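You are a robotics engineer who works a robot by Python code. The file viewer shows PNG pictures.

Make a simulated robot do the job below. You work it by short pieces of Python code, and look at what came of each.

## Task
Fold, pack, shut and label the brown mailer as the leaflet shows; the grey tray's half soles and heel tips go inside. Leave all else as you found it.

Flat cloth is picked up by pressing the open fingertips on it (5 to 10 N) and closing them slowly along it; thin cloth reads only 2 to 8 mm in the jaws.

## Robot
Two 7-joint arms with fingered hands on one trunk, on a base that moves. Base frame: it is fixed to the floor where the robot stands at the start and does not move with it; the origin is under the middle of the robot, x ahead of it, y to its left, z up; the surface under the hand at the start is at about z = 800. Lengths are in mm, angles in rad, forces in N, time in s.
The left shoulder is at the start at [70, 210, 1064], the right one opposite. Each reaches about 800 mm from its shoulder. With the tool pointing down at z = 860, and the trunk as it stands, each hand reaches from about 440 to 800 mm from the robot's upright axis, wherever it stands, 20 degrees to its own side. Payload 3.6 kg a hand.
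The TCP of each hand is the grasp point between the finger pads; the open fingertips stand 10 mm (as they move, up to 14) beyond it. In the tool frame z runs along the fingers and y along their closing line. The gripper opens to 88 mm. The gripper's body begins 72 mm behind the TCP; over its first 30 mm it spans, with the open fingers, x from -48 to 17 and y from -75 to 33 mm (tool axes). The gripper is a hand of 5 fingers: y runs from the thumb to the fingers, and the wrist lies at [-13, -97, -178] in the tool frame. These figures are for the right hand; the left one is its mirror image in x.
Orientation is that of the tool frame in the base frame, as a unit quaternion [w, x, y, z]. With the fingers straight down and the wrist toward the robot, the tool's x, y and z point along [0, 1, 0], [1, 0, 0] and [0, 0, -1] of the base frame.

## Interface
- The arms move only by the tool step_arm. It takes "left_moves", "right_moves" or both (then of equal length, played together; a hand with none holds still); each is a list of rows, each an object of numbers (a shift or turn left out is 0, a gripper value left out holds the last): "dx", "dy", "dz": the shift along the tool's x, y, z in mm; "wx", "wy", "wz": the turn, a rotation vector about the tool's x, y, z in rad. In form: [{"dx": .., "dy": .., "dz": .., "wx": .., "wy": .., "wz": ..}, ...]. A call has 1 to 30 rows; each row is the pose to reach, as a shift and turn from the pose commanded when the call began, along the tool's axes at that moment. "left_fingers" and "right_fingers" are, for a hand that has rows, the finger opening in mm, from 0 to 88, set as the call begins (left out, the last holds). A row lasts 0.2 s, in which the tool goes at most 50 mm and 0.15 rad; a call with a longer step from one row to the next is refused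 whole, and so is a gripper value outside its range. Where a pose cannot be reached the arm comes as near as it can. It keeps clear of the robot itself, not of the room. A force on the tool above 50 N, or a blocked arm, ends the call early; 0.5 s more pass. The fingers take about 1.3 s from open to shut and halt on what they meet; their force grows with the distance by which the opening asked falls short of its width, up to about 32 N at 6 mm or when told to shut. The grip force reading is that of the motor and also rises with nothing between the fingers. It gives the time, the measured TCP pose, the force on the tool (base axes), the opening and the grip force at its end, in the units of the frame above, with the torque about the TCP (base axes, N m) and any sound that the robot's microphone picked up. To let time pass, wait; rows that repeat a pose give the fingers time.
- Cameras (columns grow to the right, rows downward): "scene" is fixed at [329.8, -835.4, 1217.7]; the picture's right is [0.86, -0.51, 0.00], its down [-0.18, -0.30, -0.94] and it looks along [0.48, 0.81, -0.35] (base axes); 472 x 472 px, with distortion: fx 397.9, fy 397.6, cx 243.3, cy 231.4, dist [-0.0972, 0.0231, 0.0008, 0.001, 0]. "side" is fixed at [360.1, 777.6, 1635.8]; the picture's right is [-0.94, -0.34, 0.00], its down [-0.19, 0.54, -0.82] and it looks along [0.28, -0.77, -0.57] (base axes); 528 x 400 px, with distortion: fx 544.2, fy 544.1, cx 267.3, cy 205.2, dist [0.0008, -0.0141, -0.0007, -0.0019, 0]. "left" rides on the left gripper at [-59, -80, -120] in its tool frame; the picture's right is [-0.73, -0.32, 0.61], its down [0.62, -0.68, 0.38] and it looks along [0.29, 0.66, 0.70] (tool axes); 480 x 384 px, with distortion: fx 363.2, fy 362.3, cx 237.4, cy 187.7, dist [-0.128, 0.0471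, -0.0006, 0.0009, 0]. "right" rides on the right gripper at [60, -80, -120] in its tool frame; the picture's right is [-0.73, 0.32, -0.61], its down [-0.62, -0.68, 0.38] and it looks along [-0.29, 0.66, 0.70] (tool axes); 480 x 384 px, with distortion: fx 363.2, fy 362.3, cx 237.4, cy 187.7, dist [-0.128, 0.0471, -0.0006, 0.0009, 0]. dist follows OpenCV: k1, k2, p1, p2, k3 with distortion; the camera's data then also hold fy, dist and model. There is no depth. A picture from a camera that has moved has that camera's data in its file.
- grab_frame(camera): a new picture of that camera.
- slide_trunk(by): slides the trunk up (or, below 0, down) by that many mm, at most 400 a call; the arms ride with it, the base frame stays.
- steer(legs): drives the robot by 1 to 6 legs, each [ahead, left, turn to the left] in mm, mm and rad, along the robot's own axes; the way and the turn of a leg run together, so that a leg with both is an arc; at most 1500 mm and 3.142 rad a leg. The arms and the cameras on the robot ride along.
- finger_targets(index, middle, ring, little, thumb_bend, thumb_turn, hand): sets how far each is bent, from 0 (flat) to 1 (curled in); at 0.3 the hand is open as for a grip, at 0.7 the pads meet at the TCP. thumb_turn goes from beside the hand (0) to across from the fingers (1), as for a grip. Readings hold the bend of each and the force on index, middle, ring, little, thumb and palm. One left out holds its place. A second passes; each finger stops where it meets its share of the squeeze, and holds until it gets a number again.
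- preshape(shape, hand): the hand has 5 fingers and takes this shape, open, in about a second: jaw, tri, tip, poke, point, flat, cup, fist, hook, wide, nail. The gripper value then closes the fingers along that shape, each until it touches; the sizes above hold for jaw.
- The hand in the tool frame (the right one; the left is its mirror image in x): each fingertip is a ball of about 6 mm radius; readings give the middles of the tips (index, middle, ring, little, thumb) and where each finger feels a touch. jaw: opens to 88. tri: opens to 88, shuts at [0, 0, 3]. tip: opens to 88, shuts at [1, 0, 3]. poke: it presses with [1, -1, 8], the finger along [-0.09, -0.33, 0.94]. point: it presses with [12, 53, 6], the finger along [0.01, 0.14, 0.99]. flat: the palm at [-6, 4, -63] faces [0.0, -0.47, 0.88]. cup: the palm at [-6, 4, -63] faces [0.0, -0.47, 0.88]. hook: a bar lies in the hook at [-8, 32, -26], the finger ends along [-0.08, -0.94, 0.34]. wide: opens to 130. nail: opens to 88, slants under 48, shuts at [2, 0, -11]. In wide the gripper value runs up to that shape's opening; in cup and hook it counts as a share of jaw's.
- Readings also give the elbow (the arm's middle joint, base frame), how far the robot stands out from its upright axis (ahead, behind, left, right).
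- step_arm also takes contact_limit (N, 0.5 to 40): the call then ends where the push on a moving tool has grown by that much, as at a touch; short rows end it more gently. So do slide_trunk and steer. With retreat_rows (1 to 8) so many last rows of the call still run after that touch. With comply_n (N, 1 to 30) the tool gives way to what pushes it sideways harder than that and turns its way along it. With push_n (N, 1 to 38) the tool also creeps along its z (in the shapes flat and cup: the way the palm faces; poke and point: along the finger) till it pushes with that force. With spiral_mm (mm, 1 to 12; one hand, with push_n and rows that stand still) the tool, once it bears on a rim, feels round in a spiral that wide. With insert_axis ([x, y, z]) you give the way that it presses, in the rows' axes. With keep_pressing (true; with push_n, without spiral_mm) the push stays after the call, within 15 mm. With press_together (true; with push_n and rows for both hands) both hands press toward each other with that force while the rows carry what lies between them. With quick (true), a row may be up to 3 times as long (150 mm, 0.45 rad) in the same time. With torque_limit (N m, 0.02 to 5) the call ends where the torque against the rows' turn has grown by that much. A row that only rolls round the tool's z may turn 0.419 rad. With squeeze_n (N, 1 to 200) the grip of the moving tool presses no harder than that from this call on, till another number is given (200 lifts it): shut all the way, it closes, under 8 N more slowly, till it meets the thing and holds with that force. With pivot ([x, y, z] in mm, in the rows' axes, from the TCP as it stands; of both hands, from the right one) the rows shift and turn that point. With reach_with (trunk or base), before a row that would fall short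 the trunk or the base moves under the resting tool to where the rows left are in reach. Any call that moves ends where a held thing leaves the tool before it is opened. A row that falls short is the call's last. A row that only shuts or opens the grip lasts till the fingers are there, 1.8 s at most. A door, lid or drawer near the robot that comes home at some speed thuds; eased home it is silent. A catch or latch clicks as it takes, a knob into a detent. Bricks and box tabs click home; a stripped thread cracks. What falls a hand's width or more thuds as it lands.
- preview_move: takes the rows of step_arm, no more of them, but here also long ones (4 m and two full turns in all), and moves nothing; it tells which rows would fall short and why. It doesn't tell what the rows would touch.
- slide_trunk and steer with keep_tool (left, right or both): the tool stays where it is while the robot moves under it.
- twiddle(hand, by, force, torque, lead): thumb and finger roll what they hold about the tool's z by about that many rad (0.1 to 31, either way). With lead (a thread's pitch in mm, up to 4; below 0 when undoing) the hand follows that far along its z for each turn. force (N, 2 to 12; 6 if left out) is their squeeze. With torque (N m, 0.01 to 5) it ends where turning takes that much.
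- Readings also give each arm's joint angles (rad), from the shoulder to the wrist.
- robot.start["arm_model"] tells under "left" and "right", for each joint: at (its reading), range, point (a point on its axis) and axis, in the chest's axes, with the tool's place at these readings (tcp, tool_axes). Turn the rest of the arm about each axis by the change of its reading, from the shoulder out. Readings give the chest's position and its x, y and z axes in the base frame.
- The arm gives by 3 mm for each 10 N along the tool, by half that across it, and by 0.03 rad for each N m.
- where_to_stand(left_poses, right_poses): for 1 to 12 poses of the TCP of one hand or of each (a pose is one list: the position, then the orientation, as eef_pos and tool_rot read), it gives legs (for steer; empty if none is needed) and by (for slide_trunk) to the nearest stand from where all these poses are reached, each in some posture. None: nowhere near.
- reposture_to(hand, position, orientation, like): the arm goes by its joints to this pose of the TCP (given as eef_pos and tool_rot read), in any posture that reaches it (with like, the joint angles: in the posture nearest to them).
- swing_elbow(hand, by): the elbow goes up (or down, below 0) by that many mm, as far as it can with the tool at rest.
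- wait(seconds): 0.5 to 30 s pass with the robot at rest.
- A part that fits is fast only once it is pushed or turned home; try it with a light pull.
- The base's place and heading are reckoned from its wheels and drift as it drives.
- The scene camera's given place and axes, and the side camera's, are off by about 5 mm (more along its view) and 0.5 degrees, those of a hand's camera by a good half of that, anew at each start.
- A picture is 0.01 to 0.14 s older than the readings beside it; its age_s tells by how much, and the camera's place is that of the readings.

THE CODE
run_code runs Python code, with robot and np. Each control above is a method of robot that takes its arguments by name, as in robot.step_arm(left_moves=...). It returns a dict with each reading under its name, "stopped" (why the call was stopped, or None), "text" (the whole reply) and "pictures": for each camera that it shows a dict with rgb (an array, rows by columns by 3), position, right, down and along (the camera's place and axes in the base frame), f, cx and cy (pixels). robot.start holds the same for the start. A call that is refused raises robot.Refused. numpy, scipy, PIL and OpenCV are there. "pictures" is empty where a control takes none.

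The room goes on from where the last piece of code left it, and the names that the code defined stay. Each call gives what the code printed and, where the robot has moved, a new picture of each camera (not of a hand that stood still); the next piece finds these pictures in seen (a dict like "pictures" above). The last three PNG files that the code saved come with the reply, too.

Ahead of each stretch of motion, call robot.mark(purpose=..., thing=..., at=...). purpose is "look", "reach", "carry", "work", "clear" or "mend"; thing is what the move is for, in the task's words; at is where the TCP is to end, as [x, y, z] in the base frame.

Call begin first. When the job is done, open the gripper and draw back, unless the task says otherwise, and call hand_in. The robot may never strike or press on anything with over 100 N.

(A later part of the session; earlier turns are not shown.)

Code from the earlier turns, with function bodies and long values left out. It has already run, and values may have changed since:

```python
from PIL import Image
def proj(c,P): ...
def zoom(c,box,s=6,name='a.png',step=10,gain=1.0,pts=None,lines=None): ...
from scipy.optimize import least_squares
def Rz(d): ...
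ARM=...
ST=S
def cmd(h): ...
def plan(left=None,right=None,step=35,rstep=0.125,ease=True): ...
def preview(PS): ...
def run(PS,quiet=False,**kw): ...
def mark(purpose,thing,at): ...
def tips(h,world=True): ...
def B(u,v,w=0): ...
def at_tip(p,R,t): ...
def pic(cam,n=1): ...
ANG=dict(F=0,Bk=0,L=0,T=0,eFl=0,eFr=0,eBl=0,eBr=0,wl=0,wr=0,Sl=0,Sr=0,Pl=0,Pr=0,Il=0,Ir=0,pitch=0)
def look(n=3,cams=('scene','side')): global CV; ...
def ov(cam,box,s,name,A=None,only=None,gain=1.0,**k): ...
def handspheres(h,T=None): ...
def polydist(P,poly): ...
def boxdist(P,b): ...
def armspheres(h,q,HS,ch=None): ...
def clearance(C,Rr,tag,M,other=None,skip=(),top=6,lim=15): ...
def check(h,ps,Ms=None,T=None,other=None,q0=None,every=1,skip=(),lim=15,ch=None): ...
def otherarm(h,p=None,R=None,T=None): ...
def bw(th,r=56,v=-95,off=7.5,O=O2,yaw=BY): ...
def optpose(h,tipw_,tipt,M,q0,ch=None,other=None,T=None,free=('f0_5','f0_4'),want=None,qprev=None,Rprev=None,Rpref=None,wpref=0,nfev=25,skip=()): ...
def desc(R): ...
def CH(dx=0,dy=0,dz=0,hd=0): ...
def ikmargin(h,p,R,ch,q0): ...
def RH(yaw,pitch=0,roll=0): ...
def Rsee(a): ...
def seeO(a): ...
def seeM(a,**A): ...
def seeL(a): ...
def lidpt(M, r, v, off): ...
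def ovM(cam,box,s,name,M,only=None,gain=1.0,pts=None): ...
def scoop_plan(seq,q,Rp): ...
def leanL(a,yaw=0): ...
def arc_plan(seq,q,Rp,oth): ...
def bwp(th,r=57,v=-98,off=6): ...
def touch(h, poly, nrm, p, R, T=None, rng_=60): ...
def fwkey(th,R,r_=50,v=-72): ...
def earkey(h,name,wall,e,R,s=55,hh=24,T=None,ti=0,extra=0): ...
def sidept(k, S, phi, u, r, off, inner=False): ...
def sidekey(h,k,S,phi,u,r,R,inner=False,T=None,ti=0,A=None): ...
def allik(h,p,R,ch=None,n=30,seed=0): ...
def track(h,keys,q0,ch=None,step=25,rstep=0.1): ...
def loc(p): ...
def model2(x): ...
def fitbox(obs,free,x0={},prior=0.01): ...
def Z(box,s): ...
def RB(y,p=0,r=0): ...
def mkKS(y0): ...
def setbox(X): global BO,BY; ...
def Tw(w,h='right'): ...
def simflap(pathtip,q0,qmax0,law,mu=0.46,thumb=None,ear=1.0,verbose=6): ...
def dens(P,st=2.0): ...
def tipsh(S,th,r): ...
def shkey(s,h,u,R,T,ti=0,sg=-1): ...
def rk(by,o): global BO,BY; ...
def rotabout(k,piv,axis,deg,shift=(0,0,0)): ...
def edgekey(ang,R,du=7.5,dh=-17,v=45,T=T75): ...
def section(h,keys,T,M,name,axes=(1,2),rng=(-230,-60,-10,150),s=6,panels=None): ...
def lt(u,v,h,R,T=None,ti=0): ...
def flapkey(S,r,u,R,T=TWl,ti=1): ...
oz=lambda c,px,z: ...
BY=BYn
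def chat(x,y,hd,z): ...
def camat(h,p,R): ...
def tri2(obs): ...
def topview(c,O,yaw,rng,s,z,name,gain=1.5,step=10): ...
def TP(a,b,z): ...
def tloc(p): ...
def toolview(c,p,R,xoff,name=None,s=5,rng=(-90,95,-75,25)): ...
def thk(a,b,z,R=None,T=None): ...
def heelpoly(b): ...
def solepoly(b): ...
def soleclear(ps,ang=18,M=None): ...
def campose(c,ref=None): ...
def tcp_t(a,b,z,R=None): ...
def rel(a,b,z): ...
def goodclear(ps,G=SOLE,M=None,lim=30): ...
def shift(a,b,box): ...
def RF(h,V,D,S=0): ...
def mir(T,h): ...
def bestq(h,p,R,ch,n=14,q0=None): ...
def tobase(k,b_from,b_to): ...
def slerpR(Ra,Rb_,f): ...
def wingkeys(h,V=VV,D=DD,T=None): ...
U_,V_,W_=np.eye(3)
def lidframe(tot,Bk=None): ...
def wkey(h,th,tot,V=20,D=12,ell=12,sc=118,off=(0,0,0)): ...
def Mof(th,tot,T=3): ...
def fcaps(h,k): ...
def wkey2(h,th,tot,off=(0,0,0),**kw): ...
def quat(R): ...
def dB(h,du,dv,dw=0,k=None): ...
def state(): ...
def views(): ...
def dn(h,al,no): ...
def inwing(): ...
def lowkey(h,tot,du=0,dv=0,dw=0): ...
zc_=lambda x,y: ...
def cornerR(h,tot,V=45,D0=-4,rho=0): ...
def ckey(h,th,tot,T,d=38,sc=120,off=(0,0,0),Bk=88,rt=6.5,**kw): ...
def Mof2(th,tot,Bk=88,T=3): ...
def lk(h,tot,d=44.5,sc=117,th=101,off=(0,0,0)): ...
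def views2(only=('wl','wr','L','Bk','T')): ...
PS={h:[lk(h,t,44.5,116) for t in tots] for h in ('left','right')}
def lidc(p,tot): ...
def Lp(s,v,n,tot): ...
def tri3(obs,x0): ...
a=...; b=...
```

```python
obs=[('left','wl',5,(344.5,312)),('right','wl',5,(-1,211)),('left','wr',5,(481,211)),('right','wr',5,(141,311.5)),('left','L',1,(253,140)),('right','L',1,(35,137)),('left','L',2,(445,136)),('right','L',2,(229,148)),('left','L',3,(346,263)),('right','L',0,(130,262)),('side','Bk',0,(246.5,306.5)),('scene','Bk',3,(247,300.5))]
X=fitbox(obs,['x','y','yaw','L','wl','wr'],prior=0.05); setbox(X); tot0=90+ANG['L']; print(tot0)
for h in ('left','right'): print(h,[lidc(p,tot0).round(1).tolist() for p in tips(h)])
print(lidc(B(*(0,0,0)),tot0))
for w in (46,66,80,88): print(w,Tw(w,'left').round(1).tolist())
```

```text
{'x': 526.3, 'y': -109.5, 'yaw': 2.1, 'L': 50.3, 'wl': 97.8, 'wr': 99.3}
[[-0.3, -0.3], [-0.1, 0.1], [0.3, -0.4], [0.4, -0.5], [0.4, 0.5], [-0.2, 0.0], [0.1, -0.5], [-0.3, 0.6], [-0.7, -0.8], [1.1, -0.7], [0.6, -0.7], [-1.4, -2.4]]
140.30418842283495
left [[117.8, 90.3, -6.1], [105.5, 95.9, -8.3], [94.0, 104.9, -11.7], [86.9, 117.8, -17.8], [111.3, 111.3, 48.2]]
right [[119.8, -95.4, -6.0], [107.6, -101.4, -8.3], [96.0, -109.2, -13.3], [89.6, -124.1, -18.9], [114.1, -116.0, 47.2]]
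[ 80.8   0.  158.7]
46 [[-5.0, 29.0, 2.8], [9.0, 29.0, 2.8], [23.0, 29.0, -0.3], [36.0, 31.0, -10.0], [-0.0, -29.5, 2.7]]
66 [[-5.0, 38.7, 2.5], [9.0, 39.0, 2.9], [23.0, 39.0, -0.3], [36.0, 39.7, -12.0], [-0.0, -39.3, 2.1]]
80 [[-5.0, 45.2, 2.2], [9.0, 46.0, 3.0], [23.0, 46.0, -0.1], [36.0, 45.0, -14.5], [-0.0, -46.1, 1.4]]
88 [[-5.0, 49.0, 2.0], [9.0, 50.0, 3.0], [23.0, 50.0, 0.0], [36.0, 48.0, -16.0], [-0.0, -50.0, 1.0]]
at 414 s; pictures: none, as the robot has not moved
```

```python
def Tp(r,v,psi,tot,off=7.5):
    oL,dL,nL=lidframe(tot,90); t=np.radians(psi); dT=dL*np.cos(t)+nL*np.sin(t); nT=nL*np.cos(t)-dL*np.sin(t)
    return B(*(oL+159*dL+r*dT-off*nT+v*V_))
tot0=140.6
def lclamp(s,v,n,tot,w=72,V=33,rho=25): return at_tip(Lp(s,v,n,tot),cornerR('left',tot+2,V=V,rho=rho,D0=0),Tw(w,'left')[4])
LC=[lclamp(114,117,72,tot0,V=38),lclamp(116,104,73,tot0)]
PSl=plan(left=LC,step=9)
ql=check('left',PSl['left'],Mof2(91,tot0,90,0),Tw(72,'left'),lim=8)
p,R=LC[-1]; print([lidc(p+R@t,tot0).round(1).tolist() for t in Tw(72,'left')])
OL=otherarm('left',*LC[-1],Tw(64,'left'))
T88=Tw(88,'right')
def rth(r,v,psi,tot,pitch,off=7.5,yaw=0,roll=10): return at_tip(Tp(r,v,psi,tot,off),RH(BY+yaw,-pitch,roll),T88[4])
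print(RH(0,-20,10).round(2))
psis=[0,15,30,45,60,75,90,102,112]
RT=[rth(48,60,a,tot0,np.interp(a,[0,112],[15,26])) for a in psis]
Rm=slerpR(cmd('right')[1],RT[0][1],0.45)
RA=[at_tip(Lp(122,-150,50,tot0),slerpR(cmd('right')[1],RT[0][1],0.08),T88[4]),at_tip(Lp(160,-142,-12,tot0),Rm,T88[4]),at_tip(Lp(198,-50,-36,tot0),slerpR(cmd('right')[1],RT[0][1],0.85),T88[4]),rth(48,48,0,tot0,15,off=24),rth(48,60,0,tot0,15,off=11)]
PSr=plan(right=RA)
qr=check('right',PSr['right'],Mof2(91,tot0,90,0),T88,other=OL,lim=14)
qr=check('right',RT,[Mof2(91,tot0,90,a) for a in psis],T88,other=OL,q0=qr,lim=20); print(qr.round(2))
```

```text
0 [585.  -0. 929.] ik 0/0 m0.71 j4 [(-3.3, 'wl', 'f4_5')]
1 [578.   4. 925.] ik 0/0 m0.70 j4 [(3.2, 'wl', 'f4_5'), (3.8, 'L', 'f0_5')]
2 [575.  -1. 924.] ik 0/0 m0.69 j4 [(2.6, 'L', 'f0_5'), (6.0, 'wl', 'f4_5')]
3 [575.  -6. 925.] ik 0/0 m0.68 j4 [(2.9, 'L', 'f0_5'), (4.1, 'wl', 'f4_4')]
[[123.2, 94.2, -9.9], [110.3, 99.6, -11.4], [99.0, 108.3, -12.5], [92.7, 125.4, -14.1], [116.0, 104.0, 73.0]]
[[-0.1  0.9  0.3]
 [ 1.   0.   0.2]
 [ 0.2  0.3 -0.9]]
0 [ 596. -231.  939.] ik 0/0 m0.51 j6 []
1 [ 603. -243.  958.] ik 0/0 m0.63 j6 []
2 [ 611. -242.  979.] ik 0/0 m0.56 j4 []
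3 [ 617. -240. 1000.] ik 0/0 m0.46 j4 []
4 [ 619. -236. 1015.] ik 0/0 m0.37 j4 []
5 [ 617. -219. 1028.] ik 0/0 m0.29 j4 []
6 [ 613. -192. 1039.] ik 0/0 m0.21 j6 []
7 [ 609. -160. 1044.] ik 0/0 m0.03 j6 []
8 [ 605. -127. 1044.] ik 0/0 m0.03 j6 []
9 [ 600.  -92. 1042.] ik 0/0 m0.03 j6 []
10 [ 591.  -59. 1037.] ik 0/0 m0.03 j6 []
11 [ 583.  -48. 1027.] ik 0/0 m0.03 j6 [(4.0, 'T', 'f4_5')]
0 [ 580.  -48. 1025.] ik 0/0 m0.03 j6 [(0.5, 'T', 'f4_5')]
1 [ 572.  -48. 1016.] ik 0/0 m0.03 j6 [(0.5, 'T', 'f4_5')]
2 [ 566.  -48. 1006.] ik 0/0 m0.03 j6 [(0.5, 'T', 'f4_5')]
3 [563. -48. 995.] ik 0/0 m0.03 j6 [(0.5, 'T', 'f4_5')]
4 [564. -48. 983.] ik 0/0 m0.03 j6 [(0.5, 'T', 'f4_5')]
5 [567. -48. 973.] ik 0/0 m0.03 j6 [(0.5, 'T', 'f4_5')]
6 [574. -48. 963.] ik 0/0 m0.03 j6 [(0.5, 'T', 'f4_5')]
7 [581. -48. 957.] ik 0/0 m0.03 j6 [(0.6, 'T', 'f4_5')]
8 [588. -47. 954.] ik 0/0 m0.03 j6 [(0.6, 'T', 'f4_5'), (19.9, 'L', 'f4_2')]
[ 1.9  0.1 -2.3  2.1  0.4 -1.4  2.5]
at 414 s; pictures: none, as the robot has not moved
```

```python
q0r=np.array(ST['right_joint angles']); print(ARM['right']['rg'].round(2).tolist(), ST.get('chest'))
res=[]
for pitch in (25,35):
  for roll in (10,25,40):
    for yaw in (-10,5,20):
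        R0=RH(BY+yaw,-pitch,roll); 
        RT=[rth(48,60,a,tot0,pitch,yaw=yaw,roll=roll) for a in (0,50,112)]
        RA=[at_tip(Lp(160,-142,-12,tot0),slerpR(cmd('right')[1],R0,0.45),T88[4]),at_tip(Lp(198,-50,-36,tot0),slerpR(cmd('right')[1],R0,0.85),T88[4])]
        o=track('right',[cmd('right')]+RA+RT,q0r,step=50,rstep=0.2)
        HS=handspheres('right',T88); cl=[]
        for (q,_),a in zip(o[2:],(0,50,112)):
            C,Rr,tag,_,_,_=armspheres('right',q,HS); cl+= [c for c in clearance(C,Rr,tag,Mof2(91,tot0,90,a),OL,lim=15) if c[2]!='f4_5']
        print(pitch,roll,yaw,[round(w,2) for _,w in o],o[2][0].round(1),sorted(cl)[:3])
```

```text
[[-1.15, 2.97], [-0.4, 2.57], [-2.57, 2.57], [0.03, 2.51], [-2.86, 2.86], [-1.41, 1.41], [-3.0, 3.0]] None
25 10 -10 [np.float64(0.33), np.float64(0.04), np.float64(0.07), np.float64(0.02), np.float64(0.02)] [ 2.3 -0.1 -2.2  2.2  0.8 -1.3  2.6] []
25 10 5 [np.float64(0.39), np.float64(0.06), np.float64(0.04), np.float64(0.08), np.float64(0.13)] [ 2.   0.2 -2.1  2.2  0.5 -1.3  2.2] []
25 10 20 [np.float64(0.46), np.float64(0.23), np.float64(0.05), np.float64(0.09), np.float64(0.18)] [ 1.   0.4 -1.2  2.2  0.3 -1.4  1.2] [(14.6, 'other:f1_4', 'f0_5')]
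25 25 -10 [np.float64(0.39), np.float64(0.1), np.float64(0.03), np.float64(0.02), np.float64(0.02)] [ 2.1  0.2 -2.2  2.3  0.5 -1.4  2.7] []
25 25 5 [np.float64(0.46), np.float64(0.21), np.float64(0.04), np.float64(0.11), np.float64(0.2)] [ 0.7  0.3 -1.   2.3  0.1 -1.4  1.2] [(14.5, 'L', 'f4_1')]
25 25 20 [np.float64(0.53), np.float64(0.31), np.float64(0.29), np.float64(0.29), np.float64(0.36)] [ 0.8  0.4 -0.9  2.2  0.4 -1.1  1. ] [(9.1, 'L', 'f4_1')]
25 40 -10 [np.float64(0.46), np.float64(0.18), np.float64(0.14), np.float64(0.2), np.float64(0.28)] [ 0.3  0.2 -0.7  2.3 -0.1 -1.3  1.1] [(0.6, 'L', 'palm')]
25 40 5 [np.float64(0.54), np.float64(0.28), np.float64(0.25), np.float64(0.26), np.float64(0.34)] [ 0.5  0.4 -0.8  2.2  0.3 -1.1  1.1] [(-2.5, 'L', 'palm'), (-2.5, 'T', 'palm')]
25 40 20 [np.float64(0.59), np.float64(0.41), np.float64(0.37), np.float64(0.36), np.float64(0.44)] [ 0.5  0.3 -0.7  2.1  0.7 -1.   0.7] [(-3.2, 'L', 'palm'), (-3.2, 'T', 'palm')]
35 10 -10 [np.float64(0.32), np.float64(0.04), np.float64(0.05), np.float64(0.14), np.float64(0.18)] [ 0.1 -0.3 -0.8  2.2 -0.8 -1.3  0.5] []
35 10 5 [np.float64(0.38), np.float64(0.12), np.float64(0.05), np.float64(0.19), np.float64(0.26)] [ 0.2 -0.1 -0.7  2.3 -0.4 -1.4  0.4] []
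35 10 20 [np.float64(0.45), np.float64(0.17), np.float64(0.11), np.float64(0.19), np.float64(0.29)] [ 0.7  0.3 -1.   2.3  0.  -1.3  0.9] []
35 25 -10 [np.float64(0.38), np.float64(0.1), np.float64(0.11), np.float64(0.21), np.float64(0.28)] [ 0.1 -0.1 -0.7  2.3 -0.5 -1.3  0.7] []
35 25 5 [np.float64(0.45), np.float64(0.17), np.float64(0.15), np.float64(0.2), np.float64(0.27)] [ 0.4  0.1 -0.7  2.3 -0.1 -1.2  0.8] []
35 25 20 [np.float64(0.53), np.float64(0.26), np.float64(0.23), np.float64(0.24), np.float64(0.32)] [ 0.5  0.3 -0.7  2.3  0.3 -1.1  0.7] []
35 40 -10 [np.float64(0.46), np.float64(0.15), np.float64(0.13), np.float64(0.19), np.float64(0.27)] [ 0.1  0.  -0.6  2.3 -0.2 -1.1  0.8] [(7.6, 'L', 'palm')]
35 40 5 [np.float64(0.53), np.float64(0.25), np.float64(0.22), np.float64(0.24), np.float64(0.32)] [ 0.2  0.1 -0.6  2.3  0.2 -1.   0.6] [(3.4, 'L', 'palm')]
35 40 20 [np.float64(0.58), np.float64(0.38), np.float64(0.33), np.float64(0.33), np.float64(0.42)] [ 0.4  0.3 -0.6  2.2  0.7 -0.9  0.5] [(-1.2, 'L', 'palm'), (-1.2, 'T', 'palm')]
at 414 s; pictures: none, as the robot has not moved
```

```python
PSl=plan(left=LC,step=7)
mark('reach','lid of the brown mailer (hold it by its wing)',LC[-1][0])
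ST['left_touch']=[None]*5
r=run(PSl,left_fingers=72); state()
print([lidc(p,tot0).round(1).tolist() for p in tips('left')])
ANG['wl']=91; views2()
```

```text
t 415.6 stopped None [] {'right_touch': [[6.5, 24.5, 4.1], None, None, None, [3.2, -28.1, 8.1]], "left joints allow a turn about the tool's z of": [4.712, -2.967]}
  left [573.2, -3.9, 923.8] F [0.1, 1.1, 0.7] w 71.6 ff [0.1, 0.0, 0.1, 0.0, 0.1, 0.0]  err [-1.9  1.7 -0.9] 0.5deg q [0.12, 0.84, -0.69, 1.85, 0.27, 0.45, 1.01]
left F [0.1 1.1 0.7] touch [None, None, None, None, None] mid [ 84.3 100.7 147.7]
right F [ 0.4 -1.   1.2] touch [[72.0, -96.0, 149.0], None, None, None, [44.0, -109.0, 106.0]] mid [  86.2 -101.3  145.6]
[[122.8, 95.7, -9.0], [110.2, 100.7, -9.3], [97.8, 110.9, -10.5], [93.7, 127.6, -11.5], [116.5, 105.5, 76.0]]
at 416 s; pictures: scene, left, side, c.png, a.png, b.png
```

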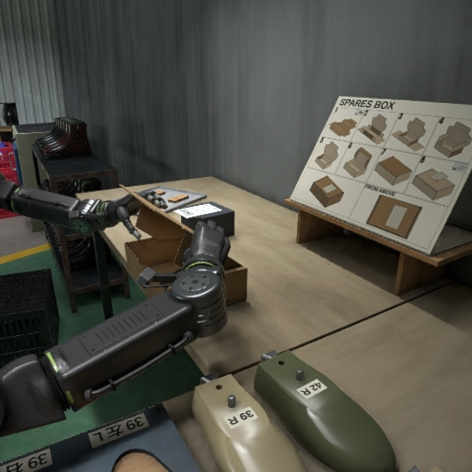

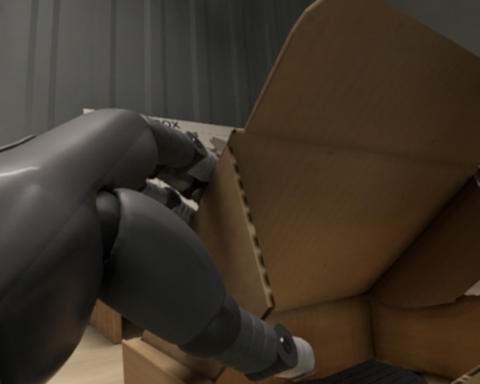

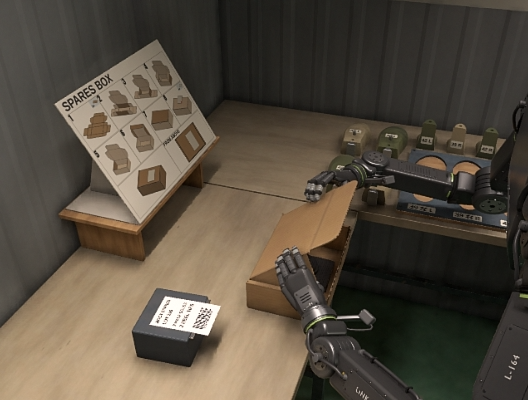

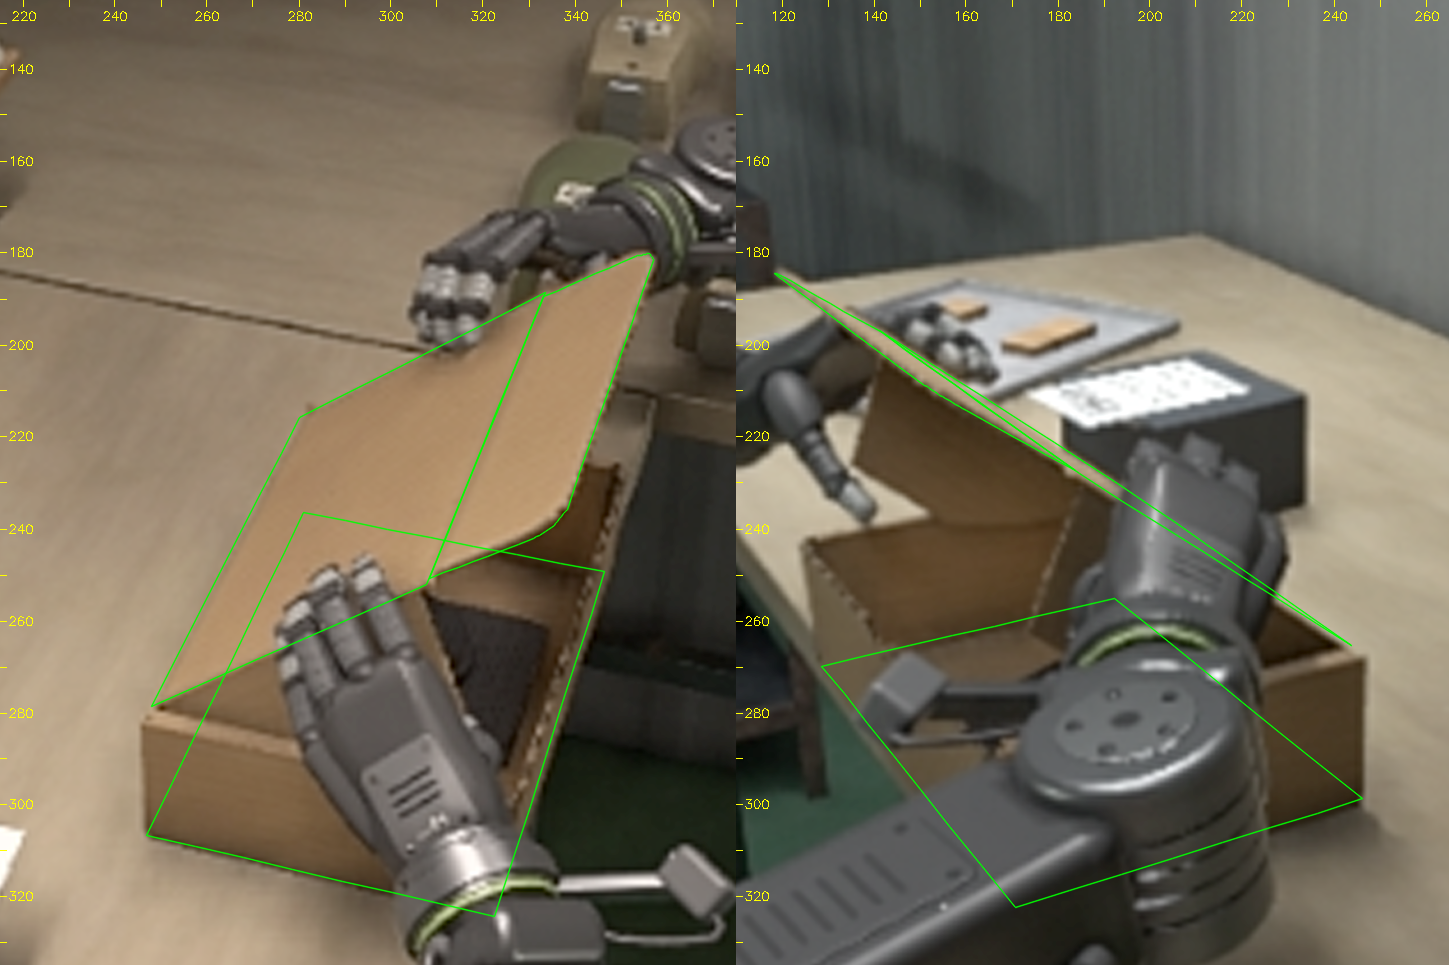

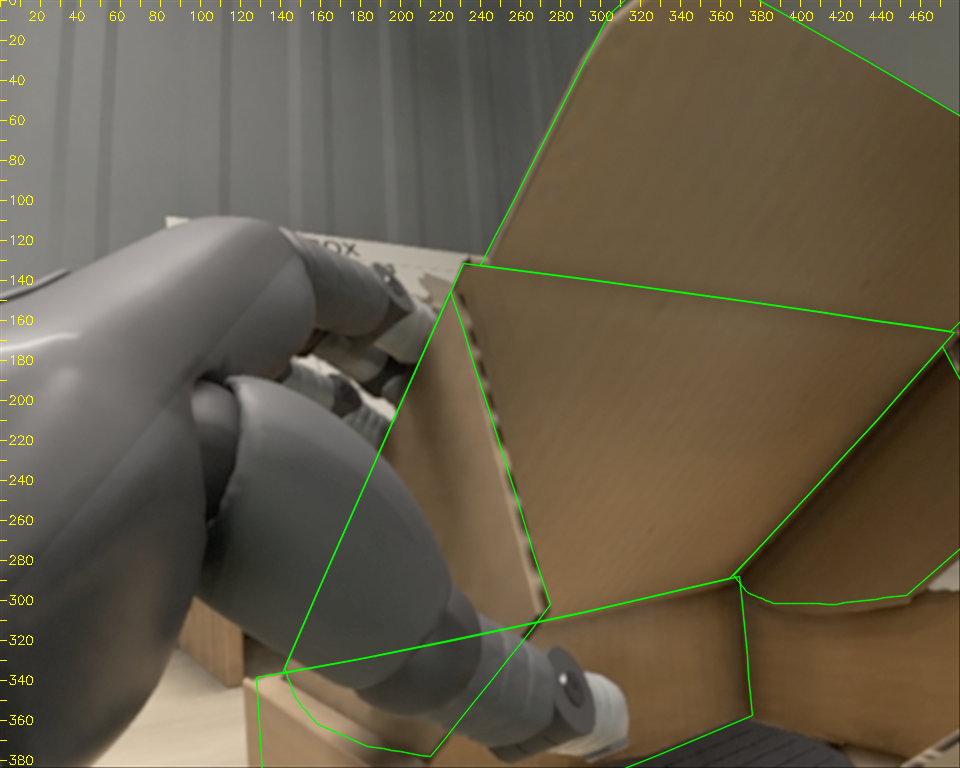

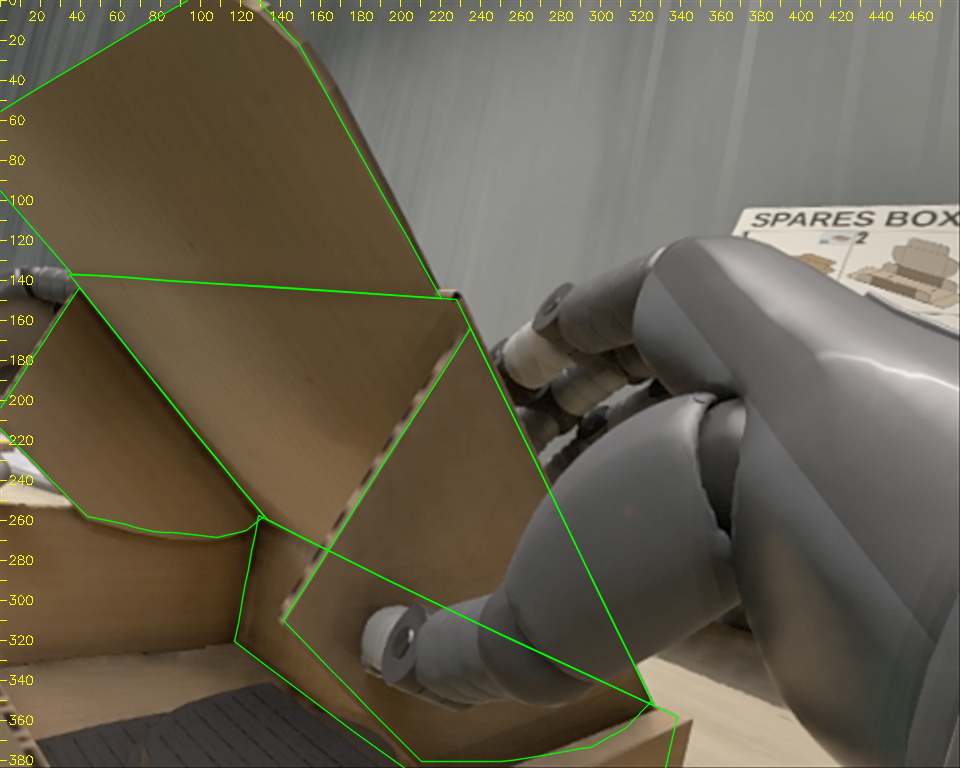

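```python
RO=dict(yaw=18,roll=22); P0=30
R0=RH(BY+RO['yaw'],-P0,RO['roll']); Rc=cmd('right')[1]
RA=[at_tip(Lp(122,-146,50,tot0),slerpR(Rc,R0,0.08),T88[4]),at_tip(Lp(160,-142,-12,tot0),slerpR(Rc,R0,0.45),T88[4]),at_tip(Lp(196,-55,-32,tot0),slerpR(Rc,R0,0.88),T88[4]),rth(48,45,0,tot0,P0,off=24,**RO),rth(48,60,0,tot0,P0,off=13,**RO)]
PSr=plan(right=RA,step=38)
OL=otherarm('left')
qr=check('right',PSr['right'],Mof2(91,tot0,90,0),T88,other=OL,lim=16)
psis=[0,15,30,45,60,75,90,102,112]
RT=[rth(48,60,a,tot0,P0,**RO) for a in psis]
qr=check('right',RT,[Mof2(91,tot0,90,a) for a in psis],T88,other=OL,q0=qr,lim=22)
preview({'right':PSr['right']+RT})
```

```text
0 [ 596. -231.  940.] ik 0/0 m0.50 j6 []
1 [ 604. -239.  971.] ik 0/0 m0.61 j6 []
2 [ 612. -236. 1006.] ik 0/0 m0.55 j4 []
3 [ 612. -222. 1030.] ik 0/0 m0.42 j4 []
4 [ 606. -190. 1044.] ik 0/0 m0.32 j4 []
5 [ 601. -155. 1050.] ik 0/0 m0.25 j4 []
6 [ 596. -119. 1050.] ik 0/0 m0.24 j4 []
7 [ 591.  -84. 1050.] ik 0/0 m0.25 j4 []
8 [ 584.  -49. 1049.] ik 0/0 m0.19 j6 []
9 [ 576.  -35. 1041.] ik 0/0 m0.19 j6 [(6.0, 'T', 'f4_5')]
0 [ 573.  -35. 1036.] ik 0/0 m0.20 j6 [(0.5, 'T', 'f4_5')]
1 [ 565.  -35. 1027.] ik 0/0 m0.21 j6 [(0.5, 'T', 'f4_5')]
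2 [ 559.  -35. 1015.] ik 0/0 m0.23 j4 [(0.5, 'T', 'f4_5')]
3 [ 557.  -35. 1003.] ik 0/0 m0.24 j4 [(0.5, 'T', 'f4_5')]
4 [558. -35. 990.] ik 0/0 m0.26 j4 [(0.5, 'T', 'f4_5')]
5 [562. -35. 978.] ik 0/0 m0.29 j4 [(0.5, 'T', 'f4_5')]
6 [569. -35. 968.] ik 0/0 m0.33 j4 [(0.5, 'T', 'f4_5'), (21.6, 'other:f0_4', 'f0_5')]
7 [576. -35. 961.] ik 0/0 m0.36 j4 [(0.6, 'T', 'f4_5'), (20.2, 'other:f0_5', 'f0_5')]
8 [584. -34. 957.] ik 0/0 m0.40 j4 [(0.5, 'T', 'f4_5'), (15.2, 'L', 'f4_1'), (21.1, 'other:f1_4', 'f0_5')]
19 rows; every row is in reach
right fingertips at the last pose, as now bent (base frame): [[605.0, -20.0, 970.0], [612.0, -32.0, 966.0], [619.0, -44.0, 964.0], [623.0, -60.0, 969.0], [560.0, -42.0, 940.0]]
at 416 s; pictures: scene, side
```

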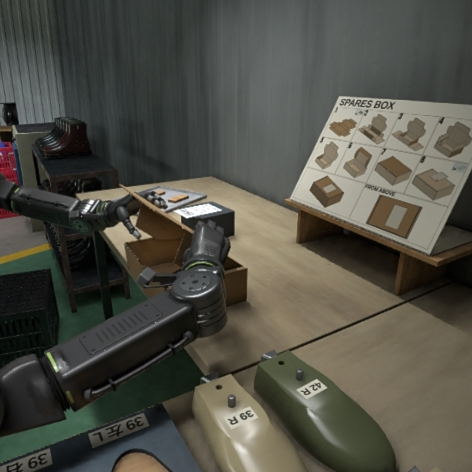

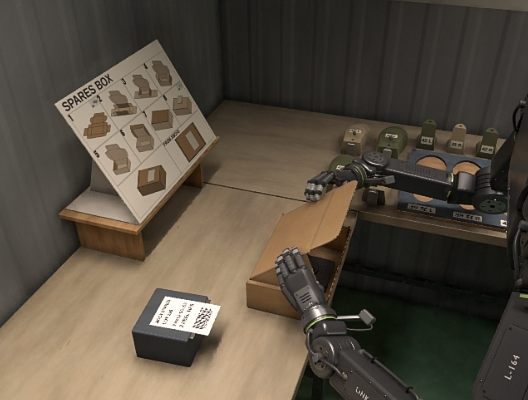

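```python
k=cmd('left'); kL=(k[0]+Rz(BY)@np.array([1.2,-1.5,1.4]),k[1])
mark('reach','lid of the brown mailer (hold it by its wing)',kL[0])
for h in ('left','right'): ST[h+'_touch']=[None]*5
r=run({'left':[kL,kL,kL]},left_fingers=60,squeeze_n=4); state()
print([lidc(p,tot0).round(1).tolist() for p in tips('left')])
ff=ST['left_finger forces']
if ff[4]>0.8 and ST['left_width']>62:
    mark('reach','tuck flap of the brown mailer',RA[-1][0])
    for h in ('left','right'): ST[h+'_touch']=[None]*5
    r=run(PSr,right_fingers=88,squeeze_n=200); state(); print(ST['left_finger forces'])
    print([lidc(p,tot0).round(1).tolist() for p in tips('right')])
ANG['wr']=91; views2()
```

```text
t 416.8 stopped None [] {'left_mean force': [0.43, 0.23, 0.72], 'left_touch': [[-5.3, 32.0, 3.3], None, [22.6, 29.9, 1.2], None, [-0.2, -33.5, -9.9]], 'right_mean force': [0.41, -1.25, 1.3], 'right_touch': [[4.5, 23.9, 3.7], None, None, None, [2.3, -28.0, 7.6]], "left joints allow a turn about the tool's z of": [4.712, -2.967]}
  left [575.2, -6.8, 926.2] F [1.0, -0.2, 0.8] w 59.3 ff [3.0, 0.2, 0.7, 0.0, 3.1, 0.1]  err [-1.2  0.3  0.1] 0.5deg q [0.12, 0.84, -0.69, 1.85, 0.27, 0.44, 1.01]
left F [ 1.  -0.2  0.8] touch [[69.0, 93.0, 150.0], None, [88.0, 107.0, 135.0], None, [29.0, 112.0, 100.0]] mid [ 83.   98.6 146. ]
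right F [-0.2 -0.5  0.8] touch [[73.0, -97.0, 148.0], None, None, None, [45.0, -110.0, 106.0]] mid [  86.2 -101.2  145.6]
[[123.6, 93.2, -5.8], [110.1, 98.6, -7.3], [98.7, 108.8, -6.8], [93.3, 123.0, -5.8], [117.3, 101.5, 65.2]]
at 417 s; pictures: scene, left, side, c.png, a.png, b.png
```

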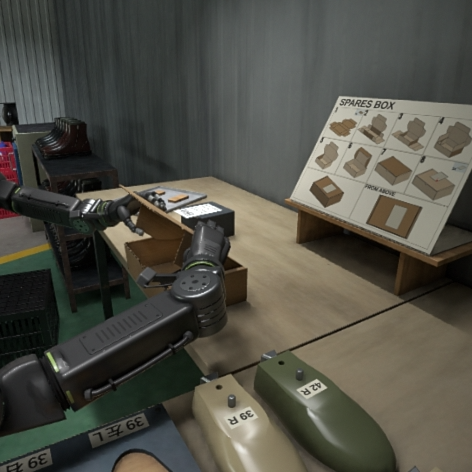

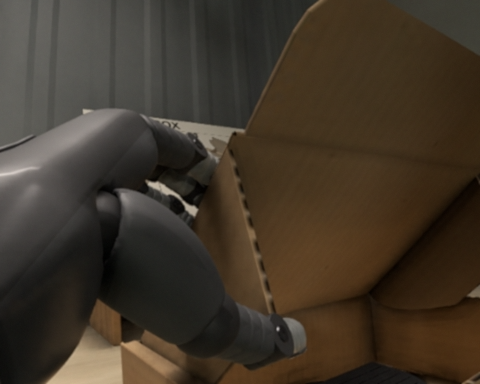

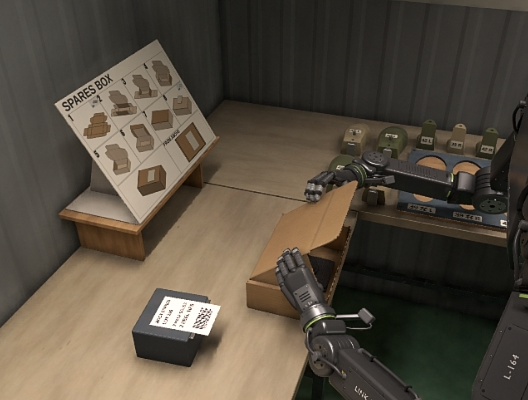

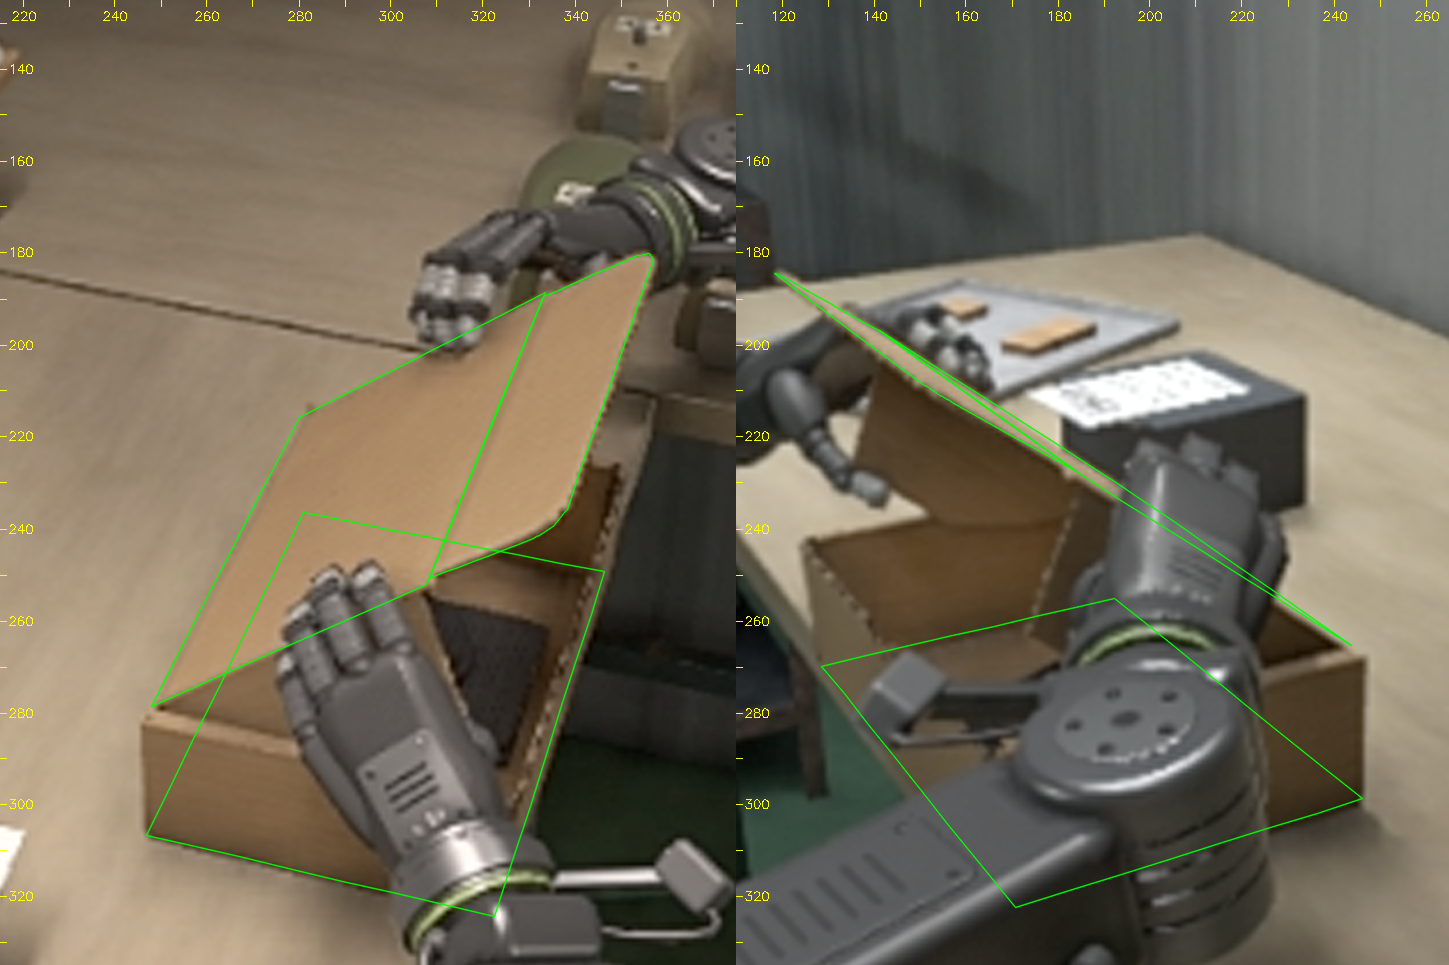

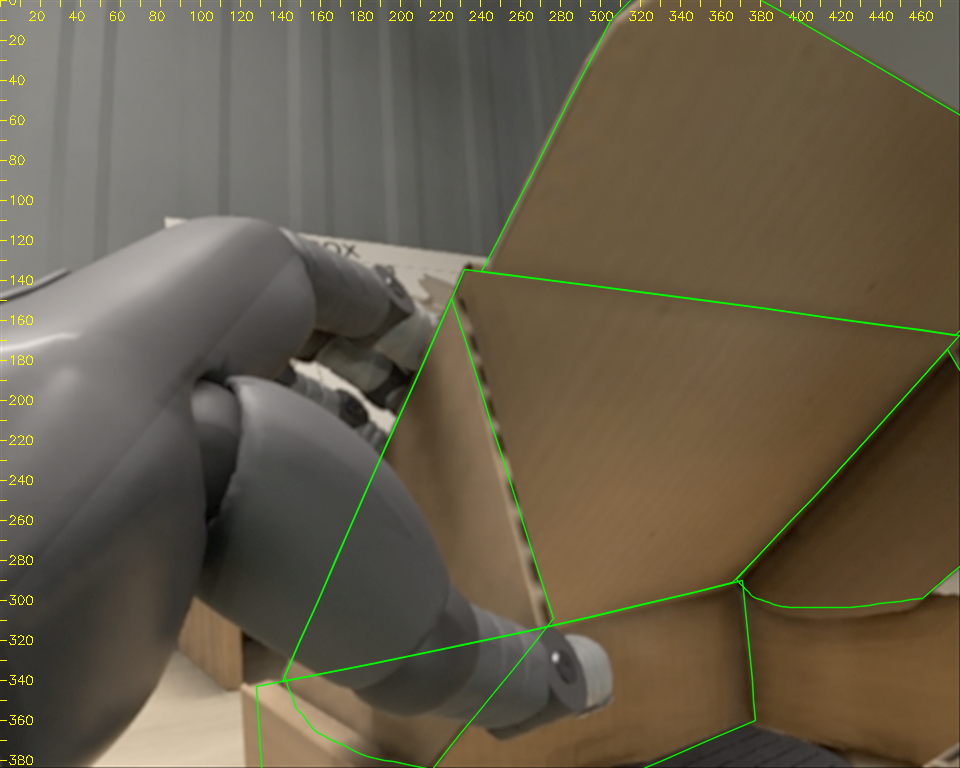

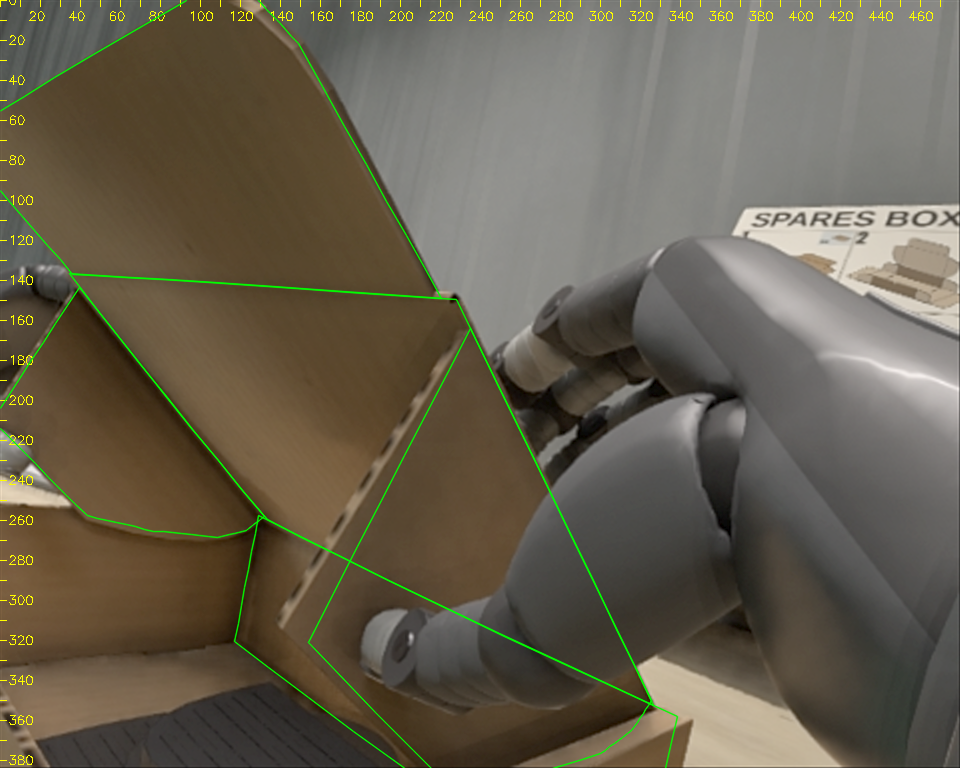

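```python
mark('reach','tuck flap of the brown mailer',RA[-1][0])
for h in ('left','right'): ST[h+'_touch']=[None]*5
r=run({'right':PSr['right'],'left':[kL]*len(PSr['right'])},right_fingers=88,squeeze_n=10); state()
print([lidc(p,tot0).round(1).tolist() for p in tips('right')]); print([lidc(p,tot0).round(1).tolist() for p in tips('left')])
views2()
```

```text
t 419.6 stopped None [] {'left_touch': [[-5.1, 32.3, 3.9], None, [23.7, 29.7, 1.5], None, [1.0, -32.6, -9.5]], "left joints allow a turn about the tool's z of": [4.712, -2.967], "right joints allow a turn about the tool's z of": [0.175, -4.189]}
  right [574.1, -33.7, 1041.7] F [-0.2, -0.6, -0.2] w 82.9 ff [0.0, 0.0, 0.0, 0.1, 0.1, 0.0]  err [-2.2  1.   1. ] 0.4deg q [0.52, 0.23, -0.74, 2.26, 0.24, -1.24, 0.73]
  left [575.0, -4.8, 926.4] F [0.6, -0.6, 1.5] w 59.1 ff [1.3, 0.0, 0.5, 0.1, 0.9, 0.1]  err [-1.4  2.3  0.3] 0.5deg q [0.12, 0.84, -0.69, 1.85, 0.27, 0.44, 1.01]
left F [ 0.6 -0.6  1.5] touch [[69.0, 94.0, 150.0], None, [88.0, 109.0, 134.0], None, [31.0, 115.0, 100.0]] mid [ 82.9 100.6 146.2]
right F [-0.2 -0.6 -0.2] touch [None, None, None, None, None] mid [ 96.7  82.7 257.5]
[[180.0, 92.7, -101.7], [170.3, 82.7, -102.2], [165.4, 68.5, -106.0], [170.9, 49.9, -110.2], [209.5, 61.4, -11.7]]
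[[123.9, 95.2, -5.8], [110.3, 100.6, -7.3], [99.7, 109.7, -7.1], [93.4, 125.5, -5.1], [117.7, 103.8, 66.2]]
at 420 s; pictures: scene, right, side, c.png, a.png, b.png
```

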